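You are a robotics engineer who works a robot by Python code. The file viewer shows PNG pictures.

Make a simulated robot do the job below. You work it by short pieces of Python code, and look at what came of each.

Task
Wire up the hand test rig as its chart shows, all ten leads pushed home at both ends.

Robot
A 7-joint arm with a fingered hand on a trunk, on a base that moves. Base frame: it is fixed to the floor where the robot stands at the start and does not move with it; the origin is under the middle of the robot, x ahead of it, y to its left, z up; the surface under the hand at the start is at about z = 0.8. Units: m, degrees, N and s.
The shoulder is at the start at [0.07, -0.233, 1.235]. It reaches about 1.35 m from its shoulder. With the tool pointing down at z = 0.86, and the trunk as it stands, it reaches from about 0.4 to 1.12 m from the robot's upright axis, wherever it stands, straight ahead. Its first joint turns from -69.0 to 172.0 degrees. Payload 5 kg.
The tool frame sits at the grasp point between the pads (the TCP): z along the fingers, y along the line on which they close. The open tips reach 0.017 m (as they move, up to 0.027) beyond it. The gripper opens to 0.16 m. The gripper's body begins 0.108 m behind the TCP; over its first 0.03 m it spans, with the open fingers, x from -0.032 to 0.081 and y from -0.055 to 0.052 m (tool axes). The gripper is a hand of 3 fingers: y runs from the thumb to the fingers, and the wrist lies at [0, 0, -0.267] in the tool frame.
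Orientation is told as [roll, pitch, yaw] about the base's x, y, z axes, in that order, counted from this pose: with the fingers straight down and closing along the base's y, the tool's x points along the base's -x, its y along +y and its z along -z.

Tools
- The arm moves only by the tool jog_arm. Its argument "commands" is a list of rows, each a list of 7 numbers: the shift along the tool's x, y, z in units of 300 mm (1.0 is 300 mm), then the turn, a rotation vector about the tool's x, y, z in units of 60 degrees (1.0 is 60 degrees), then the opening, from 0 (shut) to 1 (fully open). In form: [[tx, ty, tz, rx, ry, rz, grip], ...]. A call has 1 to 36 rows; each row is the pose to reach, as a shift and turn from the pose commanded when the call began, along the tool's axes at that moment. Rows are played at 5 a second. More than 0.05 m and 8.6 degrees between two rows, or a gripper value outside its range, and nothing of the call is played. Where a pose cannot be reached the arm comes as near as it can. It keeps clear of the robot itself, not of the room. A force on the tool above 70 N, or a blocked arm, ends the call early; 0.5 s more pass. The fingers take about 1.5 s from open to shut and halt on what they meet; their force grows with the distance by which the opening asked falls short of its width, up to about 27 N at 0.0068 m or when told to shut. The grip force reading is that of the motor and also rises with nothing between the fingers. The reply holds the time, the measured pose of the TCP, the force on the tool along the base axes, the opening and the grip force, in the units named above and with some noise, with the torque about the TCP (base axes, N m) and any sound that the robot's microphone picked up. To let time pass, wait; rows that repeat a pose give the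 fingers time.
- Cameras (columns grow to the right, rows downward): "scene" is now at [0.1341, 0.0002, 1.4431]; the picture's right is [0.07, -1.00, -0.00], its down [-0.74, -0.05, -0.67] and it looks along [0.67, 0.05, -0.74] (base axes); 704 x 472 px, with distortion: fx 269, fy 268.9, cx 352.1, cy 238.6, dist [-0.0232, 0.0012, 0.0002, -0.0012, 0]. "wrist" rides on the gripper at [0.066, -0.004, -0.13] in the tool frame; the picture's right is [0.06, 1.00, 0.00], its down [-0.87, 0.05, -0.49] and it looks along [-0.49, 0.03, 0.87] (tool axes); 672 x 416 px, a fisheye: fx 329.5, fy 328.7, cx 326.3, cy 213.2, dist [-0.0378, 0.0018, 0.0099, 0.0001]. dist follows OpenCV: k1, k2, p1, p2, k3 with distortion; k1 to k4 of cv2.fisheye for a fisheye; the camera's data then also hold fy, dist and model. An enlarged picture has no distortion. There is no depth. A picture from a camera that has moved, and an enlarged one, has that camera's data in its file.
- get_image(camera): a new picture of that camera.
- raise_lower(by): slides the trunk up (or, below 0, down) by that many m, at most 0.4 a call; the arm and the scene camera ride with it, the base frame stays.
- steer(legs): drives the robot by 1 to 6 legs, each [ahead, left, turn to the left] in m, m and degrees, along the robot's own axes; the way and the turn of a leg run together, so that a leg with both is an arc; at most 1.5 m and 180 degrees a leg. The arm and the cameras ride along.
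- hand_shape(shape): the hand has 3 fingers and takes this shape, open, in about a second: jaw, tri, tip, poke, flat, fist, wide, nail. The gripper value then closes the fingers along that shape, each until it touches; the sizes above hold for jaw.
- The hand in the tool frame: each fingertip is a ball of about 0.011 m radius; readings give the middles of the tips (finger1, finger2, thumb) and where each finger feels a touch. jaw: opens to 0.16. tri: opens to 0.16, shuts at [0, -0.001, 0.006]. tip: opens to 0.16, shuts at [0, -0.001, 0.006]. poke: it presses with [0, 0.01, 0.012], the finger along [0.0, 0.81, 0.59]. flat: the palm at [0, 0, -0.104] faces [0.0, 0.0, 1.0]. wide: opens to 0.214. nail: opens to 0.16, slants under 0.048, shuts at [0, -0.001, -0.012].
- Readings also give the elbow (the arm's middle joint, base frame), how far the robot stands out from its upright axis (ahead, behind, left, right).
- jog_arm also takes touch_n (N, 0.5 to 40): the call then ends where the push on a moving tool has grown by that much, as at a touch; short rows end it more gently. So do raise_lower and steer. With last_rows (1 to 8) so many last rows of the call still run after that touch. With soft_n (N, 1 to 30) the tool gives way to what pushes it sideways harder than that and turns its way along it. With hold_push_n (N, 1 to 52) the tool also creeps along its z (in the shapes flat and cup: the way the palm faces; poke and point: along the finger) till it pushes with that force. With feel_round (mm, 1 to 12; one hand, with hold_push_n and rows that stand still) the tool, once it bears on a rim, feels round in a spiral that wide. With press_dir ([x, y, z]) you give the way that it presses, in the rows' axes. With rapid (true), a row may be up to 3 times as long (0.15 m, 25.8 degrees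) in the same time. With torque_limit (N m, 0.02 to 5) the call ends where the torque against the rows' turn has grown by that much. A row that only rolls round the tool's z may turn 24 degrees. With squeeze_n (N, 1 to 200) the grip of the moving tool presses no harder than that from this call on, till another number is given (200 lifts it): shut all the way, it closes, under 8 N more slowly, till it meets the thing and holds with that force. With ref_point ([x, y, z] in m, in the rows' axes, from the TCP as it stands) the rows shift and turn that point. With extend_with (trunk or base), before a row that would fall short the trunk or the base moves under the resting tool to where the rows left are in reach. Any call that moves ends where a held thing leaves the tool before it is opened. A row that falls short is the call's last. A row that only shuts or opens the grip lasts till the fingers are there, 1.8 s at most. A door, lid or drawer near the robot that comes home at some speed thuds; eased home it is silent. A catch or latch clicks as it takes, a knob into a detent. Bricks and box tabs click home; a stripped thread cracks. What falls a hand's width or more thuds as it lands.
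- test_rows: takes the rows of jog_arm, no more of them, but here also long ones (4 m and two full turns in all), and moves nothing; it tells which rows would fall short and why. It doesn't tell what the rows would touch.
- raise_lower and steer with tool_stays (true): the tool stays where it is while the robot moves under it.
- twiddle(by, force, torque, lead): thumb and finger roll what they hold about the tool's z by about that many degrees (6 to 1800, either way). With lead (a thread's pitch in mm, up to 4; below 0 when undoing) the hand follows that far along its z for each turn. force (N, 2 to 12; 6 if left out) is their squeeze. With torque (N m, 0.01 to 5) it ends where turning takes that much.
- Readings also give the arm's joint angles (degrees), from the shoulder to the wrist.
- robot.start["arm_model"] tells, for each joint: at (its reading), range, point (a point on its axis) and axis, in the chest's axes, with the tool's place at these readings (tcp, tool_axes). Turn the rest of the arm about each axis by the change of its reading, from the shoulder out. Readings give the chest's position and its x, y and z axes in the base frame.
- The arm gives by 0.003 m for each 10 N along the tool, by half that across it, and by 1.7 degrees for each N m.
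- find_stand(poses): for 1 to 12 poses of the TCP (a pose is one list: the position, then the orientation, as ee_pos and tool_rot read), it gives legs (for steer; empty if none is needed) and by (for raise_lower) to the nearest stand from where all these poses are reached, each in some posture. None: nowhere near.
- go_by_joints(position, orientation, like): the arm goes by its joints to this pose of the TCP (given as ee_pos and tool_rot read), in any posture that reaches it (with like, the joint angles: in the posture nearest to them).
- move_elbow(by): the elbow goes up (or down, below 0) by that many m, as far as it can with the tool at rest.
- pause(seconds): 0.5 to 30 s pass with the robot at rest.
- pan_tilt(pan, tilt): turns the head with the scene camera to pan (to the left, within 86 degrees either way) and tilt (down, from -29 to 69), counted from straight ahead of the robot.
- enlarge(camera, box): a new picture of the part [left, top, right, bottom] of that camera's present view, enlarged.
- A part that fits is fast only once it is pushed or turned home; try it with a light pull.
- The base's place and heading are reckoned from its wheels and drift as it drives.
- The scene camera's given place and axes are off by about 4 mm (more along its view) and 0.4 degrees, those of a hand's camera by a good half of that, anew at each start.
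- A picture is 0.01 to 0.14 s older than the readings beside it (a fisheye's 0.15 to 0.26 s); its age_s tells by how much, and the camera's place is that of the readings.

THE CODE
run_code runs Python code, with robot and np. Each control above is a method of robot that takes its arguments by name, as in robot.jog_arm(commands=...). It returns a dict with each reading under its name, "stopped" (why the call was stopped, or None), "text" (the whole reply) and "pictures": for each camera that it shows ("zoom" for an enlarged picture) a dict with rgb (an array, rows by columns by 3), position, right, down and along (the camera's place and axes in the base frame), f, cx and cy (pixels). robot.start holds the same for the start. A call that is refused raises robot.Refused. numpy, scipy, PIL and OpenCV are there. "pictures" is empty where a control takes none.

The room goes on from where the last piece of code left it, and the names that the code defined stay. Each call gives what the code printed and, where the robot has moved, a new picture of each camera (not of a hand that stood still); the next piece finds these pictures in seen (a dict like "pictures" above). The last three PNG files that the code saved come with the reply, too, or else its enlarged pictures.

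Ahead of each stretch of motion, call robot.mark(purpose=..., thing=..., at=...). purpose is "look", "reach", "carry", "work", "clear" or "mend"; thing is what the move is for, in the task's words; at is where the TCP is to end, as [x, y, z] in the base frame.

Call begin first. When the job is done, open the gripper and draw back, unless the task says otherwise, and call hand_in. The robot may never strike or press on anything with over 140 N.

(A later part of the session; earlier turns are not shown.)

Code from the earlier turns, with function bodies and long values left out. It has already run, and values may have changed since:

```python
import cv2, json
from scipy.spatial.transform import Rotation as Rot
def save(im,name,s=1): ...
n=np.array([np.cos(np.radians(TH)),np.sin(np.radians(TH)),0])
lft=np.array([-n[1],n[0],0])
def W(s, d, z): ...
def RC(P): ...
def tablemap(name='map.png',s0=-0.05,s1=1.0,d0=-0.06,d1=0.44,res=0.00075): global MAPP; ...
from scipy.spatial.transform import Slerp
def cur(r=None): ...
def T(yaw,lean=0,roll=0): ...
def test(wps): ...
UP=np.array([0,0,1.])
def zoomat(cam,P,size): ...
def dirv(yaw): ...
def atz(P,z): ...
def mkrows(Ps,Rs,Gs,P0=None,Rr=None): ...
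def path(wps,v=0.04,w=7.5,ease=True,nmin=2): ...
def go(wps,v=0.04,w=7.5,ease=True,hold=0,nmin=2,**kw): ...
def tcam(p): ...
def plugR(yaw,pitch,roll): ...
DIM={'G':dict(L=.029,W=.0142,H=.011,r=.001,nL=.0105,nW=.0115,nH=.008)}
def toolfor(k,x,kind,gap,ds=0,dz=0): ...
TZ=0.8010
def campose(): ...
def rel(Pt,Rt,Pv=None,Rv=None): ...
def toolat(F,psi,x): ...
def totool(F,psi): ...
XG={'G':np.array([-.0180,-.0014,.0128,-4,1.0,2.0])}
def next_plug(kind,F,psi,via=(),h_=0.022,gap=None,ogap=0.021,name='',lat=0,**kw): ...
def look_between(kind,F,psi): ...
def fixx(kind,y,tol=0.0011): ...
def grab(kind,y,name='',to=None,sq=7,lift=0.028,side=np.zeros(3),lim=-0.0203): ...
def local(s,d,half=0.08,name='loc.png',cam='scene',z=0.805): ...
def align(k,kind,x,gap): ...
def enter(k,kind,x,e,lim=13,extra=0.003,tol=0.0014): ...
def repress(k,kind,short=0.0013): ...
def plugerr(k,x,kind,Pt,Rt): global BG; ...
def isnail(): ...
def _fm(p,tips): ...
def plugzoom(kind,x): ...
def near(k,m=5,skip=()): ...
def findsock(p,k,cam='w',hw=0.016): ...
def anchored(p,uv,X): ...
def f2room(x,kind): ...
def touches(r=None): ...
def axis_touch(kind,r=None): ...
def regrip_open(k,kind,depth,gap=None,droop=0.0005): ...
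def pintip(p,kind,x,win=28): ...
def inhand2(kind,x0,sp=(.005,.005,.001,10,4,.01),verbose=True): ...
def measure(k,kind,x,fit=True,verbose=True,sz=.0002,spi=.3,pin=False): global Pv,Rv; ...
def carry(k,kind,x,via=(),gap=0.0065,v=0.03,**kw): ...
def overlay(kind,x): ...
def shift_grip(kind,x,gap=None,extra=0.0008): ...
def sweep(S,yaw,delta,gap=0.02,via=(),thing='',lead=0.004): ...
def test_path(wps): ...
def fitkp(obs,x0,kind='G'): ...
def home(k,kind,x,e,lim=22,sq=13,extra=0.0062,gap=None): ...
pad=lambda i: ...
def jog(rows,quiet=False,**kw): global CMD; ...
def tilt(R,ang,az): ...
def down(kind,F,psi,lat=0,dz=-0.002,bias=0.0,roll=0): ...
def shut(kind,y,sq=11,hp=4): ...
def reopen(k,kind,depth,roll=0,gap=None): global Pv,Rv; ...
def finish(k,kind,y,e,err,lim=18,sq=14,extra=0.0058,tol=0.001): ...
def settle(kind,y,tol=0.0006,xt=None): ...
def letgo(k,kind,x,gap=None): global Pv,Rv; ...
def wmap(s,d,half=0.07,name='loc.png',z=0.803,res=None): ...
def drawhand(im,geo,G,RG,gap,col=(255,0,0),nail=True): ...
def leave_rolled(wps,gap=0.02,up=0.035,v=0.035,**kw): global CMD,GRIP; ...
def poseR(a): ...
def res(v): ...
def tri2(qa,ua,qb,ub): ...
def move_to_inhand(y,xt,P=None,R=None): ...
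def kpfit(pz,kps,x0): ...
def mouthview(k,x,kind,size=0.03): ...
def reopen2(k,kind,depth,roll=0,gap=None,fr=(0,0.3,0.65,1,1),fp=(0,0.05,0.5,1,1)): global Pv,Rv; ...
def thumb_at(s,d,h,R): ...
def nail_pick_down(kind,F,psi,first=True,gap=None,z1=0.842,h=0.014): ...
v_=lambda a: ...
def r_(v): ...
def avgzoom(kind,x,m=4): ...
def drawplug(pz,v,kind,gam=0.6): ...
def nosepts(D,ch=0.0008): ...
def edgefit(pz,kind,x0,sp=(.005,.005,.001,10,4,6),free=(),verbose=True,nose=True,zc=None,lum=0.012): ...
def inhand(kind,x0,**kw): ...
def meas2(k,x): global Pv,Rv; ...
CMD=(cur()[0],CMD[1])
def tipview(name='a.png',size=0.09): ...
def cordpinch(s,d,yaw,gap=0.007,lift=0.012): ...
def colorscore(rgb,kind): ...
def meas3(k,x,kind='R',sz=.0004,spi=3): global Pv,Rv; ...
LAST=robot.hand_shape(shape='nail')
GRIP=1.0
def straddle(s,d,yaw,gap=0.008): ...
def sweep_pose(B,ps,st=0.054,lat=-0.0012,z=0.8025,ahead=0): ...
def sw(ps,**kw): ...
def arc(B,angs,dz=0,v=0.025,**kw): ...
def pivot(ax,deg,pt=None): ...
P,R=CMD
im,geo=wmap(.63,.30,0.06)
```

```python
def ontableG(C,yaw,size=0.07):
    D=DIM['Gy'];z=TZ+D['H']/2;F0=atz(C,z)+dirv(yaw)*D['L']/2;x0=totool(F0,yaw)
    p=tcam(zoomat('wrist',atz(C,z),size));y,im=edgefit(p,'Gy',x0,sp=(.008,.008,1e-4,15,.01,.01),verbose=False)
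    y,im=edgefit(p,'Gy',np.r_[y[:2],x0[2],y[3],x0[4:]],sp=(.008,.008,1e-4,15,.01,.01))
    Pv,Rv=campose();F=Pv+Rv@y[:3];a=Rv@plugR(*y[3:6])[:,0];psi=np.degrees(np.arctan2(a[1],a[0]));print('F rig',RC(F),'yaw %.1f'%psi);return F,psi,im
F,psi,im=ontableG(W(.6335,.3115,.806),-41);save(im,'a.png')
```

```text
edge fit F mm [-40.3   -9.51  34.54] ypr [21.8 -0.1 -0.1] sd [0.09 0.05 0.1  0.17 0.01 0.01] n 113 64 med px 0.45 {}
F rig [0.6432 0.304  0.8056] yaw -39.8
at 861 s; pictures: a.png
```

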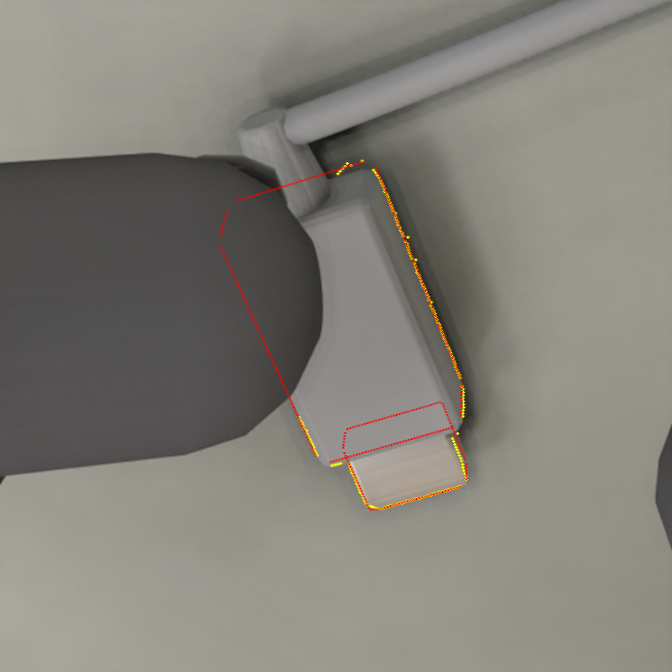

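```python
B=F-dirv(psi)*0.036;RG=T(-80);gap=0.040;f2=np.array([-.015,gap/2+.0103,0])
def swp(ps,lat,z,st=0.030): return rel(atz(B+dirv(ps)*st+dirv(ps+90)*lat-RG@f2,z),RG)
w=[(*swp(psi,0.021,.824),gap,0.04),(*swp(psi,0.021,.808),gap,0.02),(*swp(psi,0.021,.8025),gap,0.008)]
go(w,ease=False,touch_n=2,quiet=True);print(RC(cur()[0]),LAST['stopped'])
robot.mark(purpose='work',thing='grey plug turned in line with its cord',at=list(swp(-84,.017,.802)[0]))
z=campose()[0][2]
go([(*swp(ps,0.0172,z),gap,0.025) for ps in np.linspace(psi,-84,6)],ease=False,hold=1)
im,geo=wmap(.63,.32,0.06);save(im,'a.png')
```

```text
[0.6105 0.3199 0.8036] None
t 864.1 rig [0.6275 0.3417 0.8047] rpy [0.4, 0.0, -80.4] F(s,-d,z) [-0.2  0.1  0.2] T [0.0, 0.0, 0.0] gap 0.0375 gf 0.1 q [92, 76, -121, 129, -67, -18, 147] stop None
    fingertips: [[0.0147, 0.0303, -0.0116], [-0.0145, 0.0302, -0.0116], [-0.0001, -0.0312, -0.0133]]
    joints allow a turn about the tool's z of: [20.0, -320.0]
    meas-cmd mm (s,d,z) [ 0.8  1.  -0.5] rot [ 0.07 -0.2  -0.02]
at 864 s; pictures: scene, wrist, a.png
```

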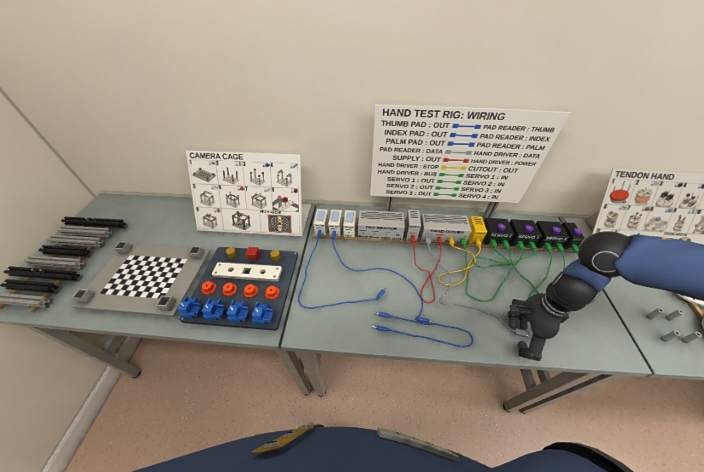

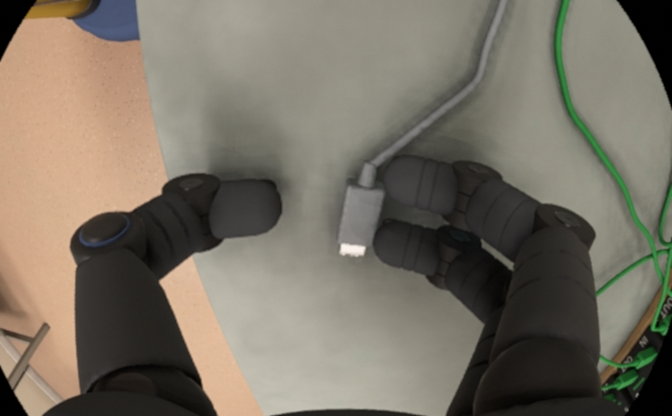

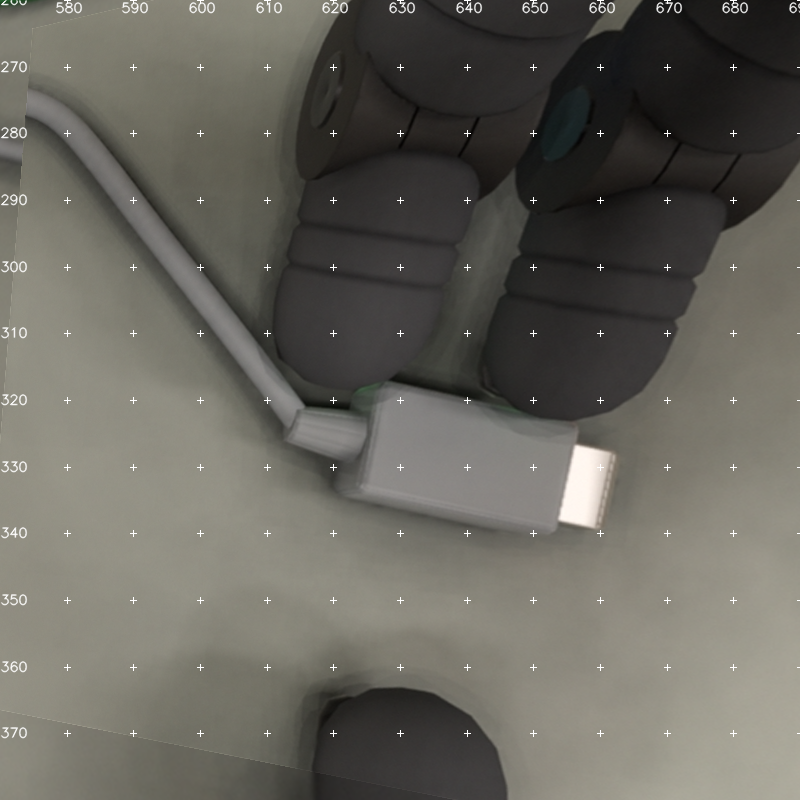

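```python
F,psi,im=ontableG(W(.639,.329,.806),-84)
XG['Gy']=np.array([-.0252,-.001,-.0061,-4,0,0]);roll=-6
G,RG=toolat(F,psi,XG['Gy']);Q=Rot.from_rotvec(dirv(psi)*np.radians(roll)).as_matrix();G=F+Q@(G-F)+UP*0.002;RG=Q@RG;Pc,Rc=rel(G,RG)
robot.mark(purpose='reach',thing='grey plug',at=list(G))
go([(Pc+UP*0.006,Rc,0.0235,0.018),(Pc-UP*0.004,Rc,0.0235,0.004)],ease=False,touch_n=2.5)
x0=totool(F,psi);print(x0);p=tcam(avgzoom('Gy',x0,3));y,im=edgefit(p,'Gy',x0,sp=(.005,.005,.0003,10,.3,.3));save(im,'a.png')
```

```text
edge fit F mm [-25.15  12.61  -1.33] ypr [-3.8 -0.1 -0.3] sd [0.14 0.11 0.1  0.3  0.01 0.01] n 84 8 med px 0.48 {}
F rig [0.6542 0.3326 0.8056] yaw -84.3
t 866.0 rig [0.6273 0.3292 0.8011] rpy [-5.7, 0.5, -80.0] F(s,-d,z) [-0.8 -0.2  1.4] T [0.01, -0.03, 0.01] gap 0.0232 gf 0.0 q [92, 73, -120, 124, -69, -10, 146] stop stopped in row 4: the force on the tool changed by as much as was asked; the commanded pose now lies on the row's line, as far along as the tool got
    fingertips: [[0.0158, 0.0221, -0.0127], [-0.0144, 0.0222, -0.0127], [0.0005, -0.0242, -0.0127]]
    touch: [-, [-0.0154, 0.023, -0.0011], -]
    joints allow a turn about the tool's z of: [20.0, -320.0]
    stopped in row 4: the force on the tool changed by as much as was asked; the commanded pose now lies on the row's line, as far along as the tool got
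    meas-cmd mm (s,d,z) [-1.   1.3 -0. ] rot [ 0.21 -0.32  0.22]
[-0.026  -0.0007 -0.0044 -4.2348 -0.1076  5.7657]
edge fit F mm [-26.78  -0.69  -4.49] ypr [-1.5 -0.1  5.7] sd [0.15 0.1  0.23 0.24 0.29 0.29] n 143 0 med px 1.92 {}
at 866 s; pictures: scene, wrist, a.png
```

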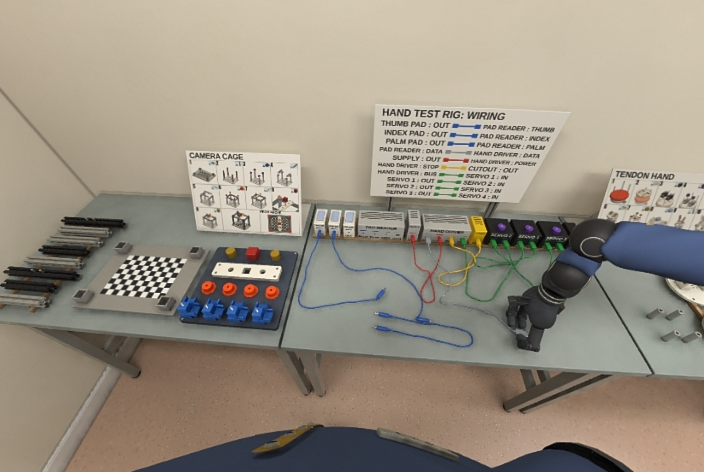

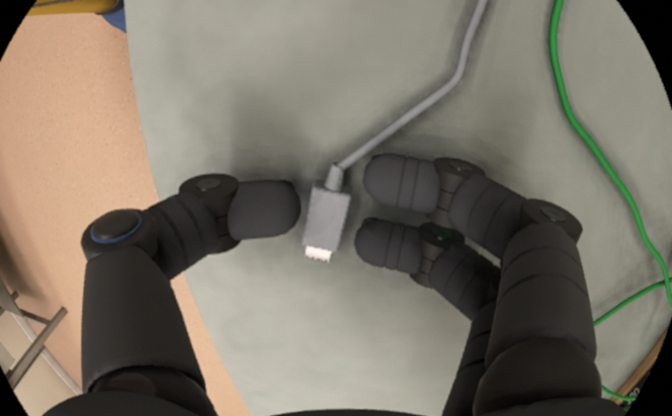

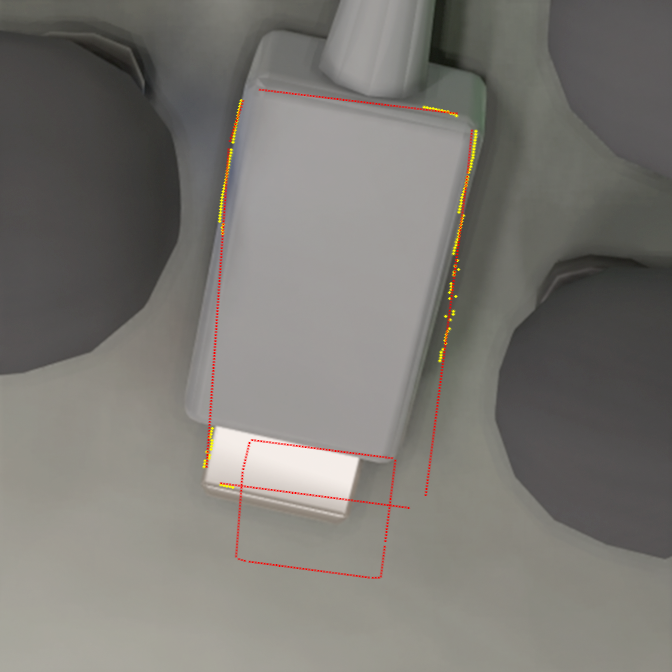

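```python
x1=np.r_[-.0215,-.0022,x0[2],-7,x0[4:]];p=tcam(avgzoom('Gy',x1,3));y,im=edgefit(p,'Gy',x1,sp=(.005,.005,.0003,10,.3,.3),lum=0.02);save(im,'a.png')
```

```text
edge fit F mm [-22.88  -2.91  -2.4 ] ypr [-7.7  0.6  6. ] sd [0.12 0.03 0.17 0.08 0.24 0.28] n 271 89 med px 1.16 {}
at 866 s; pictures: a.png
```

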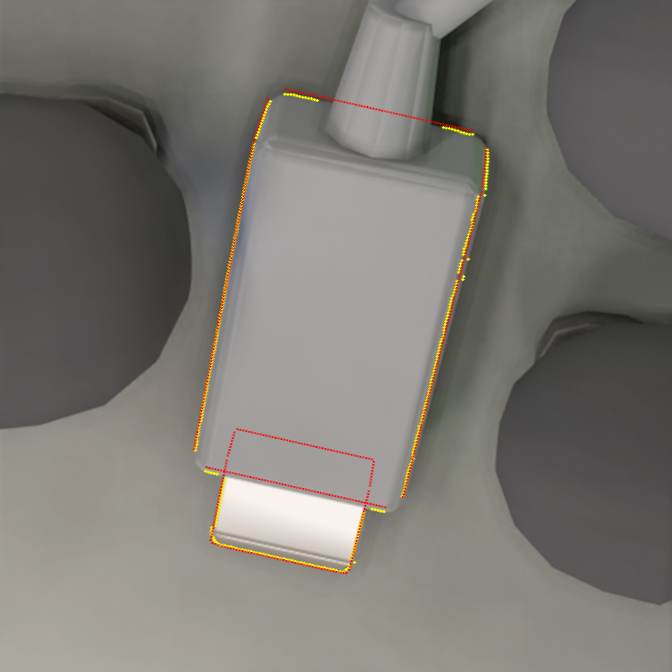

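```python
y2,im=edgefit(p,'Gy',np.r_[y[:2],-.0026,y[3],x0[4:]],sp=(.005,.005,.0003,10,.1,.1),lum=0.02,free=('H','nL','W','nW','nH'));save(im,'a.png')
y3,im=edgefit(p,'Gy',np.r_[y[:2],-.0026,y[3],x0[4:]],sp=(.005,.005,.0003,10,.1,.1),lum=0.02,free=('H','nL','W','nW','L'))
```

```text
edge fit F mm [-23.27  -2.98  -2.58] ypr [-7.6 -0.1  5.8] sd [0.17 0.02 0.3  0.07 0.1  0.1  0.22 0.71 0.04 0.12 1.86] n 272 84 med px 0.28 {'H': 9.52, 'nL': 8.72, 'W': 16.67, 'nW': 11.44, 'nH': 4.06}
edge fit F mm [-23.44  -3.    -2.6 ] ypr [-7.6 -0.1  5.8] sd [0.47 0.06 0.3  0.07 0.1  0.1  1.21 0.43 0.09 0.08 0.69] n 273 84 med px 0.32 {'H': 8.95, 'nL': 8.48, 'W': 16.7, 'nW': 11.43, 'L': 30.01}
at 866 s; pictures: a.png
```

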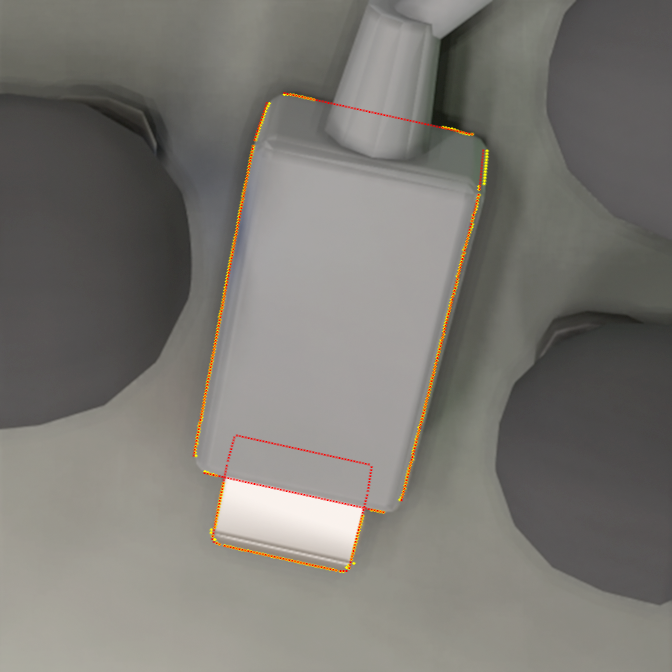

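```python
DIM['Gy'].update(H=.0094,nL=.0087,W=.0167,nW=.01145,nH=.0042)
R=CMD[1];jog(mkrows([CMD[0]+R@np.array([0.0026,0,0])+UP*0.0002]*2,[R]*2,[GRIP]*2),quiet=True)
jog(mkrows([CMD[0]]*2,[CMD[1]]*2,[0,0]),squeeze_n=9,hold_push_n=4)
x1=np.r_[-.026,-.002,-.0035,-4,0,6];p=tcam(avgzoom('Gy',x1,3));y,im=edgefit(p,'Gy',x1,sp=(.005,.005,.0006,10,1,4),lum=0.02);save(im,'a.png')
```

```text
t 868.5 rig [0.6259 0.328  0.7997] rpy [-5.7, 0.5, -80.0] F(s,-d,z) [ 0.2 -0.1  5. ] T [-0.02, -0.08, 0.01] gap 0.0093 gf 8.7 q [92, 73, -120, 124, -69, -10, 146] stop None
    mean force: [0.37, 0.35, 4.0]
    fingertips: [[0.0155, 0.0119, -0.0114], [-0.0149, 0.0151, -0.012], [-0.0006, -0.0176, -0.0142]]
    touch: [[0.0149, 0.0043, -0.0065], [-0.0134, 0.0101, -0.006], [-0.0009, -0.0095, -0.0105]]
    joints allow a turn about the tool's z of: [20.0, -320.0]
    meas-cmd mm (s,d,z) [0. 0. 0.] rot [0. 0. 0.]
edge fit F mm [-24.89  -2.62  -4.48] ypr [-6.9  0.4  4.9] sd [0.2  0.04 0.28 0.13 0.36 0.56] n 73 87 med px 0.25 {}
at 869 s; pictures: scene, wrist, a.png
```

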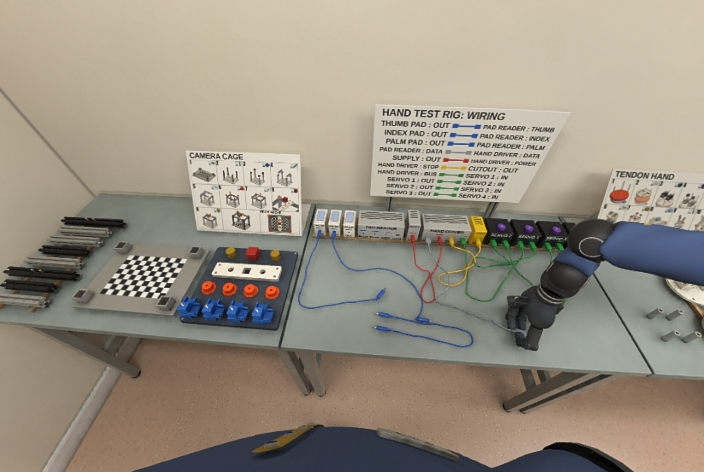

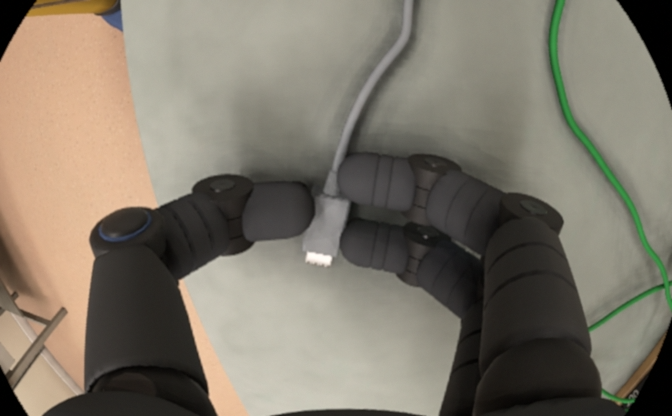

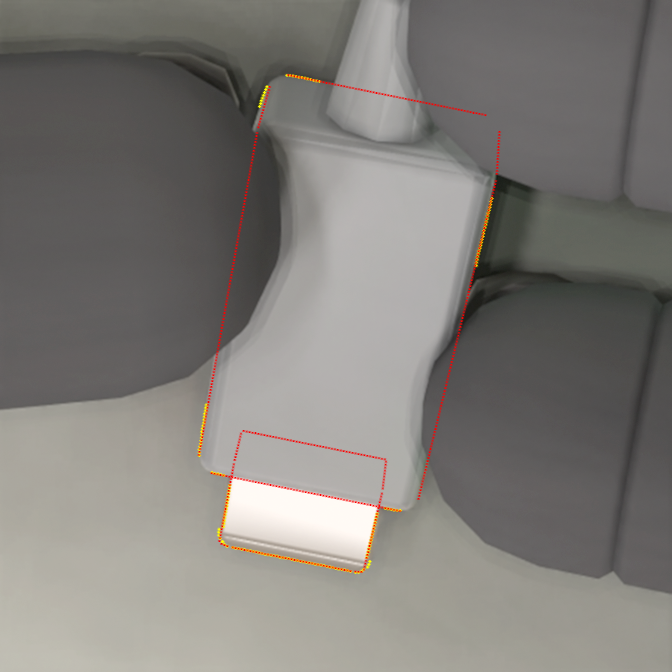

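```python
import inspect
k='rdata';kind='Gy'
print(y, CMD[0], cur()[0])
Pt,Rt=toolfor(k,y,'Gy',0.002)
robot.mark(purpose='carry',thing='grey lead plug to socket rdata',at=list(Pt))
go([(CMD[0]+UP*0.009,CMD[1],None)],v=0.012,hold=1)
print(LAST['text'])
NOSE=True
pz=tcam(avgzoom('Gy',y,3))
y1,im=edgefit(pz,'Gy',y,sp=(.004,.004,.001,8,4,6),lum=0.02)
save(np.hstack([im,drawplug(pz,y1,'Gy')[:,672:]]),'a.png')
```

```text
[-0.0249 -0.0026 -0.0045 -6.92    0.4112  4.9256] [ 0.6113 -0.1769  0.7997] [ 0.6113 -0.1769  0.7997]
t 869.2 rig [0.6267 0.3278 0.8091] rpy [-5.7, 0.5, -80.1] F(s,-d,z) [-0.4 -0.2 -1. ] T [0.0, 0.01, -0.01] gap 0.0076 gf 9.5 q [92, 73, -119, 124, -70, -9, 147] stop None
    fingertips: [[0.0155, 0.0119, -0.0114], [-0.0151, 0.0149, -0.0101], [-0.0004, -0.0162, -0.0138]]
    touch: [[0.0086, 0.0042, -0.0031], [-0.0111, 0.0084, -0.0038], [-0.0042, -0.0083, -0.0048]]
    joints allow a turn about the tool's z of: [20.0, -320.0]
    meas-cmd mm (s,d,z) [ 0.9 -0.1  0.4] rot [ 0.   0.  -0.1]
time_s: 869.2
ee_pos: [0.6117, -0.1777, 0.8091]
tool_rot: [-5.7, 0.5, -80.1]
ft_force: [-0.3, 0.3, -1.0]
torque: [0.0, 0.01, -0.01]
finger_gap: 0.0076
grasp_force: 9.5
shape: nail
fingertips: [[0.0155, 0.0119, -0.0114], [-0.0151, 0.0149, -0.0101], [-0.0004, -0.0162, -0.0138]]
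touch: [[0.0086, 0.0042, -0.0031], [-0.0111, 0.0084, -0.0038], [-0.0042, -0.0083, -0.0048]]
joint angles: [92.4, 73.1, -118.9, 124.4, -70.1, -9.4, 146.6]
elbow: [0.4976, -0.5339, 1.3382]
joints allow a turn about the tool's z of: [20.0, -320.0]
trunk travel left (down, up): [-0.739, 0.201]
robot x, y, heading: [0.0135, 0.1117, 17.9]
stands out: [0.602, 0.28, 0.28, 0.86]
chest position: [0.0214, 0.1038, 1.348]
chest axes: [[0.9526, 0.3041, -0.0028], [-0.3041, 0.9526, 0.0056], [0.0044, -0.0045, 1.0]]
head pan, tilt: [4.3, 47.8]
edge fit F mm [-24.39  -2.01  -3.28] ypr [-6.2  1.   8.4] sd [0.2  0.03 0.29 0.12 0.41 0.47] n 66 85 med px 0.42 {}
at 869 s; pictures: scene, wrist, a.png
```

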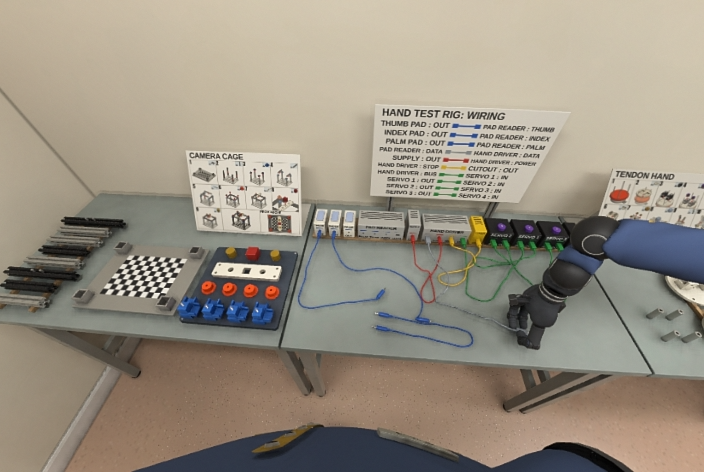

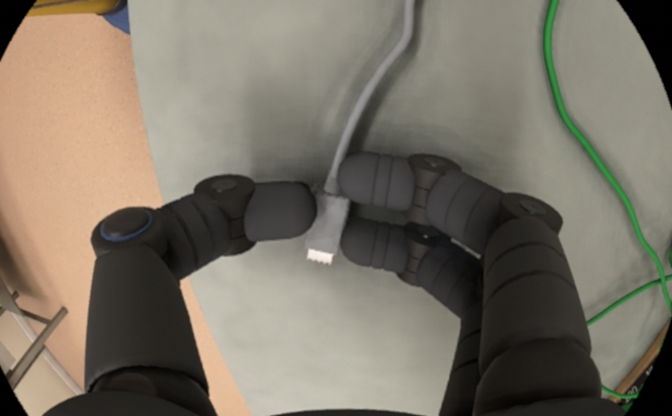

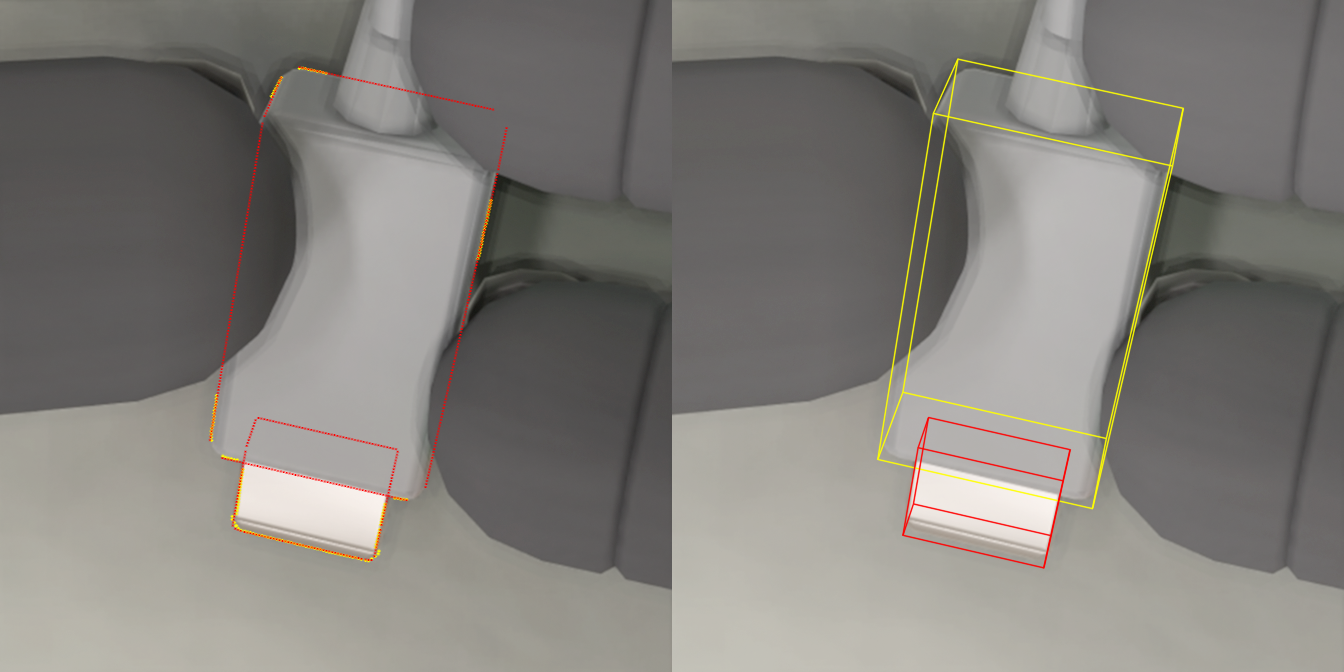

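```python
x=y1.copy()
tablemap()
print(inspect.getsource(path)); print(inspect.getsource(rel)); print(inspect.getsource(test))
```

```text
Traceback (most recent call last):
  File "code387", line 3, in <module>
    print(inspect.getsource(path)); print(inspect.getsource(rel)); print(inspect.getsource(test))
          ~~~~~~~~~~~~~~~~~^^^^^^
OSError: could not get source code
at 869 s; pictures: map.png
```

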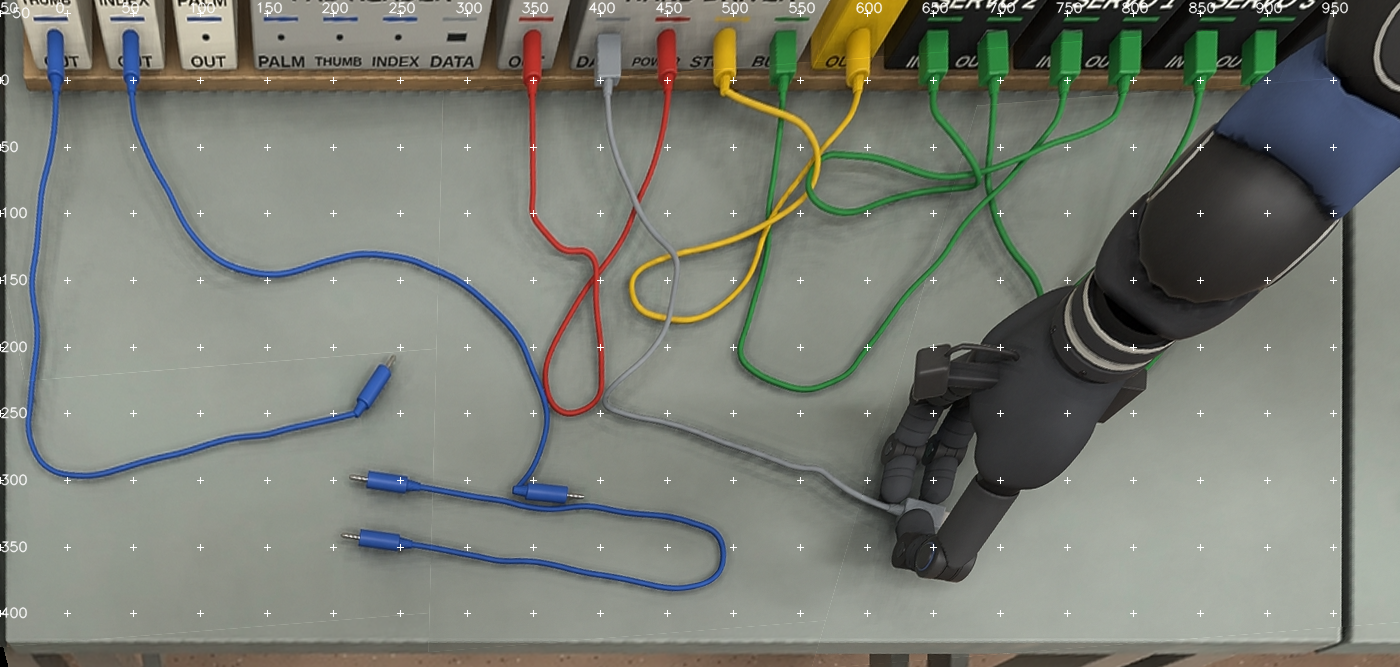

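```python
Pt,Rt=toolfor(k,x,'Gy',0.007);Pt,Rt=rel(Pt,Rt)
print(Pt,RC(Pt),Rot.from_matrix(Rt@T(0).T).as_euler('xyz',degrees=True))
sl=Slerp([0,1],Rot.from_matrix([CMD[1],Rt]))
Rf=lambda f: sl(f).as_matrix()
wps=[(W(0.615,0.318,0.84),Rf(0.05),None,0.05),(W(0.54,0.245,0.882),Rf(0.45),None),(W(0.42,0.15,0.885),Rf(0.9),None),(W(0.32,0.095,0.868),Rt,None),(Pt-n*0.02+UP*0.005,Rt,None,0.05),(Pt,Rt,None,0.02)]
rows=path(wps,0.095,7.5,True,2);print(len(rows))
print(test(wps))
```

```text
[0.7853 0.2328 0.8352] [0.2865 0.04   0.8352] [-8.4369 -0.0432 23.5657]
33
every row is in reach
fingertips at the last pose, as now bent (base frame): [[0.766, 0.239, 0.842], [0.793, 0.254, 0.84], [0.791, 0.219, 0.848]]
at 869 s; pictures: scene, wrist
```

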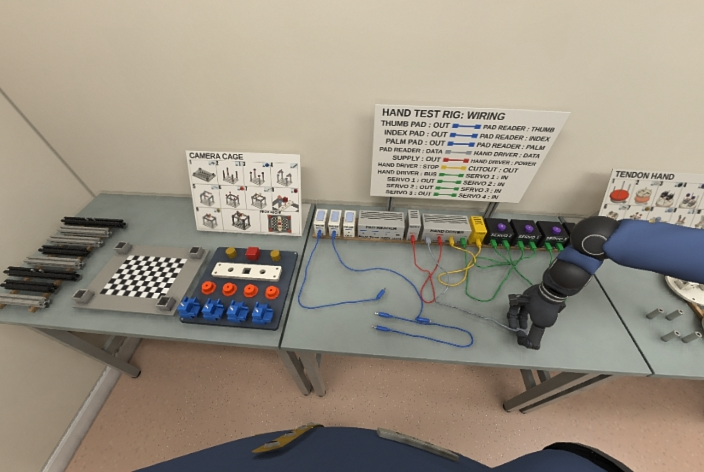

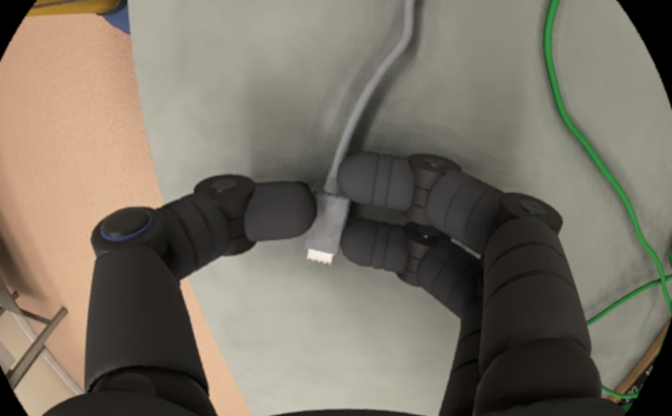

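```python
go(wps,v=0.095,hold=1)
x,e,im=measure(k,'Gy',x,sz=.001,spi=4)
save(im,'a.png')
```

```text
t 876.1 rig [0.2887 0.0401 0.831 ] rpy [-8.6, 0.2, 23.4] F(s,-d,z) [-0.1  0.3 -0.5] T [-0.01, 0.03, 0.01] gap 0.0073 gf 9.4 q [96, 22, -118, 95, -72, -1, 67] stop None
    fingertips: [[0.0155, 0.0119, -0.0114], [-0.0151, 0.0149, -0.0101], [0.0005, -0.0167, -0.0123]]
    touch: [[0.0096, 0.004, -0.0019], [-0.0108, 0.0079, -0.0028], [-0.0037, -0.0096, -0.0039]]
    joints allow a turn about the tool's z of: [110.0, -250.0]
    meas-cmd mm (s,d,z) [ 2.3  0.1 -4.2] rot [-0.25  0.16 -0.17]
  seen rdata bar:rdata palm bar:stop | shift [ 2.8  2.1 -0.2] res 1.5
edge fit F mm [-23.9   -2.16  -3.24] ypr [-5.2  2.9  9.7] sd [0.27 0.04 0.39 0.19 0.42 0.63] n 66 63 med px 0.48 {}
nose tip off socket (s,gap,z) mm [ 2.66  6.8  -4.74] plug ypr [0.5 2.3 1.1] | body gap if level with socket 18.63
at 876 s; pictures: scene, wrist, a.png
```

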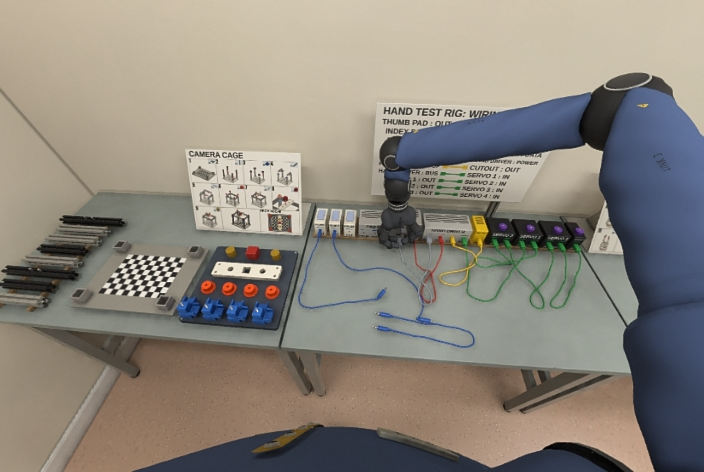

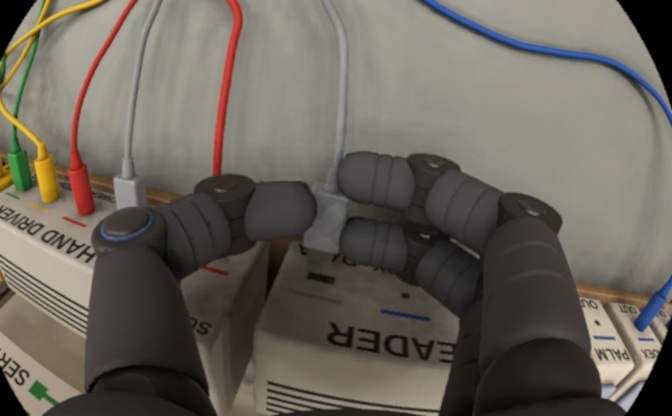

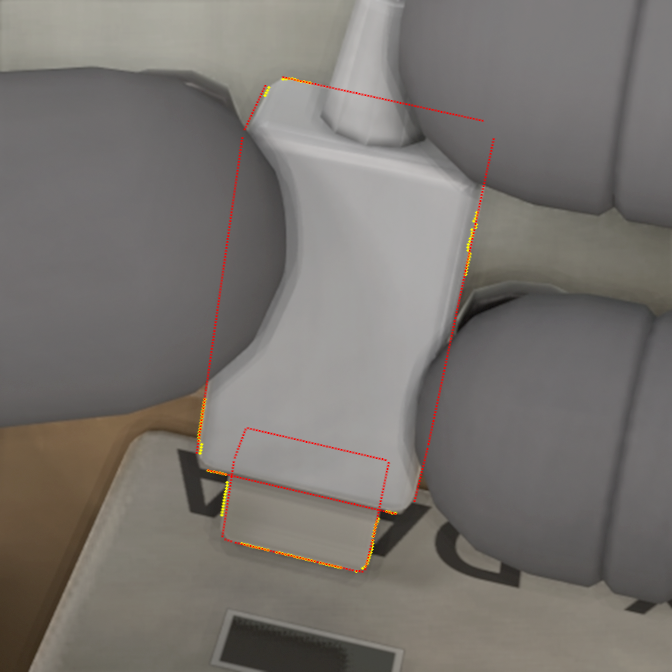

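```python
P_,R_,ang=align(k,'Gy',x,0.003);print(ang,RC(P_)-RC(CMD[0]))
go([(P_,R_,None)],v=0.01,hold=1)
x,e,im=measure(k,'Gy',x,sz=.0006,spi=3)
save(np.hstack([im,mouthview(k,x,'Gy',0.035)[:,:672]]),'a.png')
```

```text
2.5500548561709335 [-0.0029 -0.0039  0.0035]
t 877.1 rig [0.2867 0.0358 0.8355] rpy [-9.8, -1.7, 23.1] F(s,-d,z) [ 0.1 -3.7  0.7] T [0.0, 0.04, 0.02] gap 0.0069 gf 8.9 q [96, 21, -118, 96, -72, -3, 68] stop None
    fingertips: [[0.0155, 0.0119, -0.0114], [-0.0151, 0.0149, -0.0101], [0.0005, -0.0167, -0.0123]]
    touch: [[0.0091, 0.0044, -0.0019], [-0.0094, 0.0079, -0.0026], [-0.0053, -0.0093, -0.0029]]
    joints allow a turn about the tool's z of: [100.0, -250.0]
    meas-cmd mm (s,d,z) [ 3.1 -0.3 -3.2] rot [-0.26  0.42  0.01]
  seen palm bar:palm bar:stop | shift [ 0.4 -1.7  1. ] res 0.6
edge fit F mm [-23.17  -1.87  -2.19] ypr [-4.3  5.4 10.4] sd [0.3  0.05 0.44 0.22 0.47 0.69] n 57 70 med px 0.53 {}
nose tip off socket (s,gap,z) mm [-0.91  1.76 -0.47] plug ypr [0.5 2.8 0.6] | body gap if level with socket 10.49
at 877 s; pictures: scene, wrist, a.png
```

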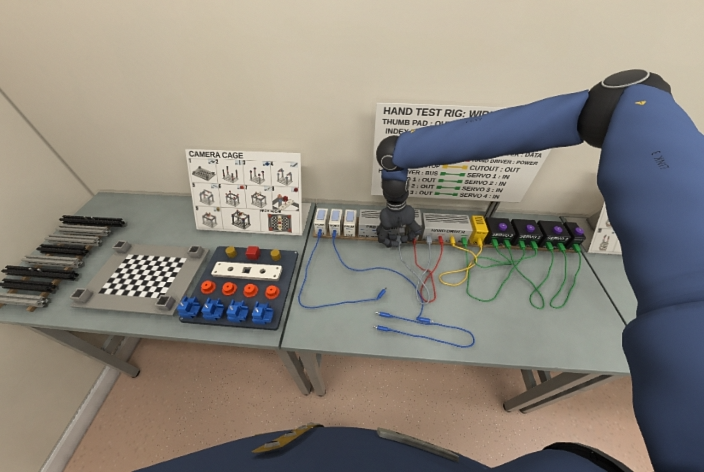

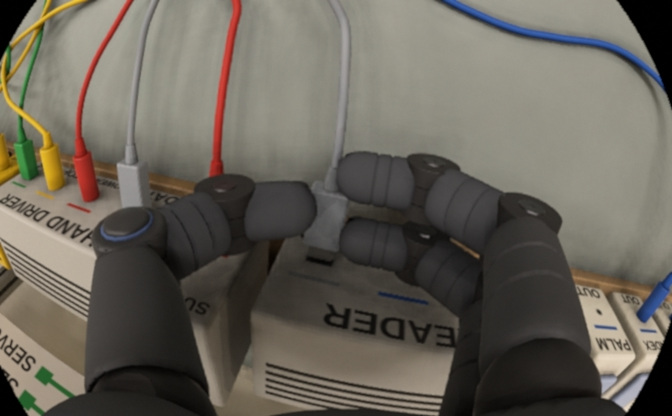

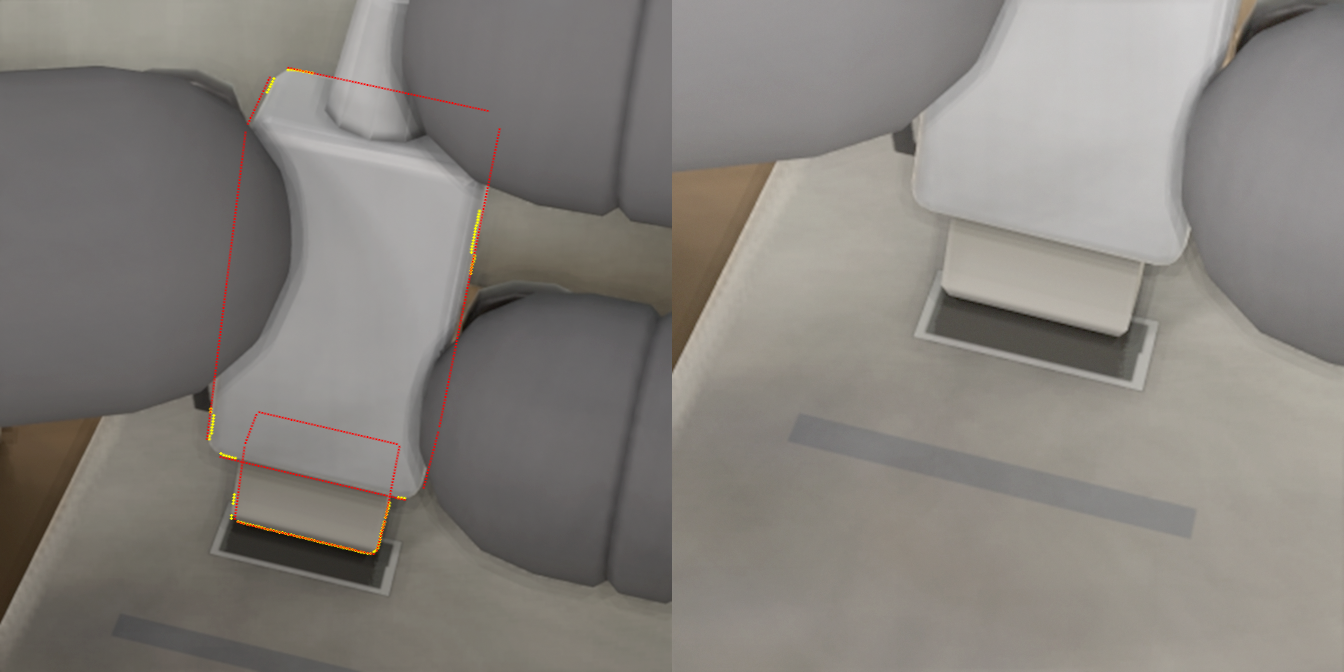

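```python
go([(CMD[0]-n*0.0014+UP*0.0005,CMD[1],None),(CMD[0]-n*0.002+UP*0.003+lft*0.0003,CMD[1],None)],v=0.008,hold=1)
x,e,im=measure(k,'Gy',x,sz=.0006,spi=3)
save(np.hstack([im,mouthview(k,x,'Gy',0.035)[:,:672]]),'a.png')
```

```text
t 877.8 rig [0.2851 0.0362 0.8383] rpy [-9.8, -1.8, 23.1] F(s,-d,z) [-0.2  0.6 -0.5] T [-0.03, 0.02, 0.02] gap 0.0067 gf 8.7 q [96, 21, -118, 96, -72, -2, 69] stop None
    fingertips: [[0.0151, 0.0103, -0.0119], [-0.0151, 0.0149, -0.0101], [0.0005, -0.0167, -0.0123]]
    touch: [[0.009, 0.0045, -0.0021], [-0.0094, 0.0076, -0.0029], [-0.0054, -0.0092, -0.0039]]
    joints allow a turn about the tool's z of: [100.0, -250.0]
    meas-cmd mm (s,d,z) [ 1.9 -1.9 -3.4] rot [-0.22  0.33  0.01]
  seen bar:power palm bar:stop | shift [ 1.  -0.8 -0.5] res 0.3
edge fit F mm [-24.18  -1.69  -1.2 ] ypr [-4.6  2.5 10.3] sd [0.25 0.04 0.37 0.16 0.48 0.69] n 56 72 med px 0.39 {}
nose tip off socket (s,gap,z) mm [-2.17  1.82  1.6 ] plug ypr [ 0.8 -0.1  0.6] | body gap if level with socket 9.31
at 878 s; pictures: scene, wrist, a.png
```

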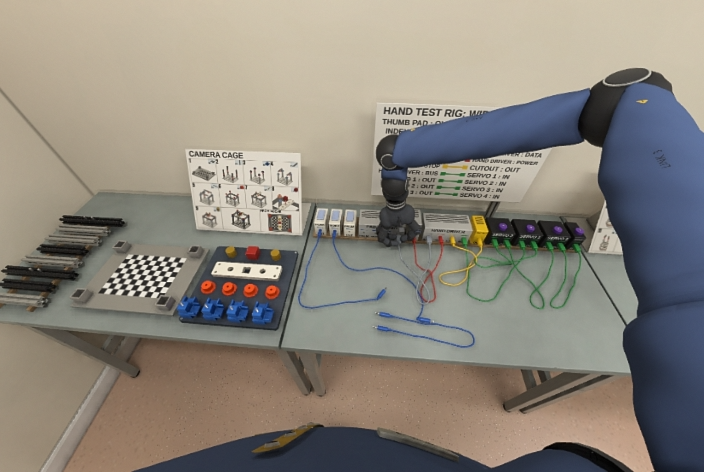

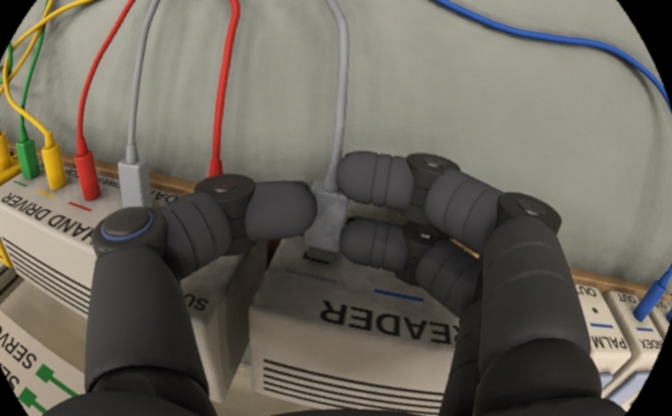

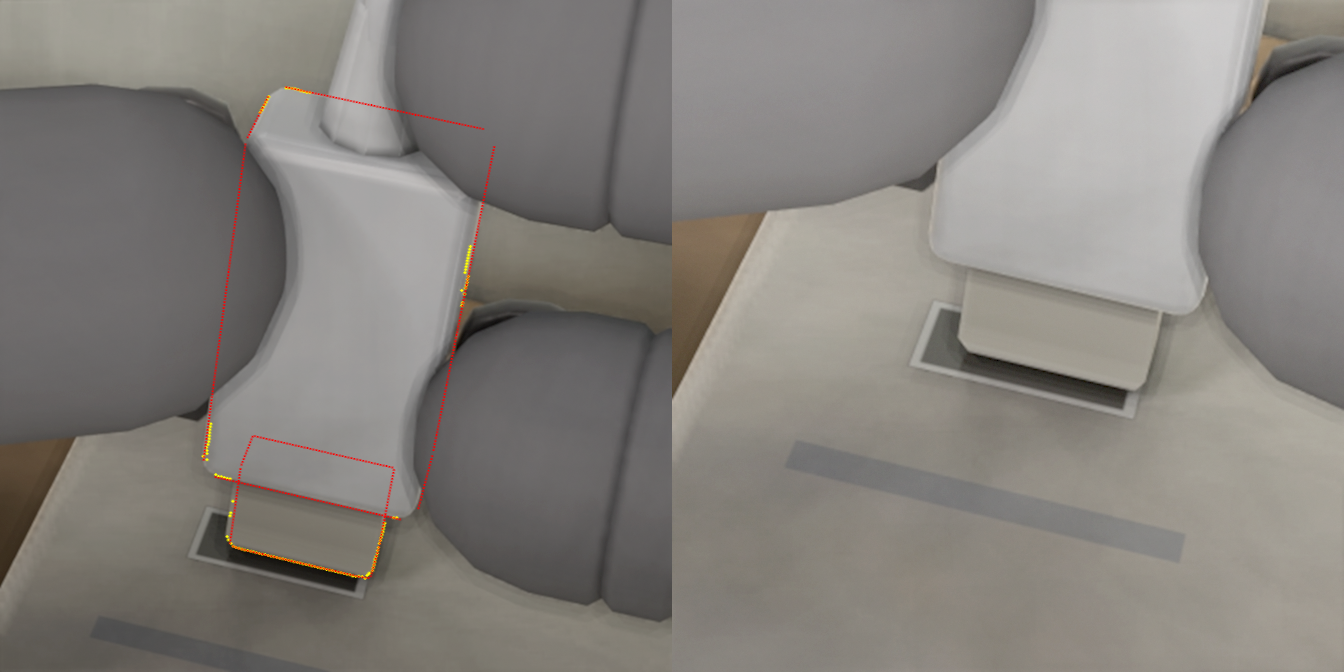

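```python
robot.mark(purpose='work',thing='grey plug into socket PAD READER DATA',at=list(CMD[0]+n*0.009))
P0=CMD[0]-lft*0.0011+UP*0.0002
go([(P0,CMD[1],None,0.003),(P0+n*0.007,CMD[1],None,0.003)],v=0.003,ease=False,touch_n=4.0)
NOSE=False
x,e,im=measure(k,'Gy',x,sz=.0006,spi=3)
save(np.hstack([im,mouthview(k,x,'Gy',0.035)[:,:672]]),'a.png')
```

```text
t 879.1 rig [0.2859 0.0341 0.8384] rpy [-9.8, -1.8, 23.1] F(s,-d,z) [ 0.2 -0.9  0.7] T [-0.01, 0.0, 0.02] gap 0.0063 gf 8.9 q [96, 21, -119, 96, -72, -2, 69] stop stopped in row 3: the force on the tool changed by as much as was asked; the commanded pose now lies on the row's line, as far along as the tool got
    fingertips: [[0.0151, 0.0103, -0.0119], [-0.0151, 0.0149, -0.0101], [0.0005, -0.0167, -0.0123]]
    touch: [[0.0083, 0.0041, -0.0011], [-0.0105, 0.0085, -0.0028], [-0.0072, -0.0093, -0.0019]]
    joints allow a turn about the tool's z of: [100.0, -250.0]
    stopped in row 3: the force on the tool changed by as much as was asked; the commanded pose now lies on the row's line, as far along as the tool got
    meas-cmd mm (s,d,z) [ 1.4 -0.1 -3.5] rot [-0.22  0.33  0.01]
  seen bar:power palm bar:palm bar:stop | shift [ 2.3 -1.7  0.4] res 0.8
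edge fit F mm [-22.81  -1.24  -0.46] ypr [-3.5  1.2  7.6] sd [0.37 0.08 0.36 0.24 1.52 1.04] n 57 0 med px 0.25 {}
nose tip off socket (s,gap,z) mm [-1.42  0.57  0.71] plug ypr [ 2.1 -1.2 -2.1] | body gap if level with socket 8.86
at 879 s; pictures: scene, wrist, a.png
```

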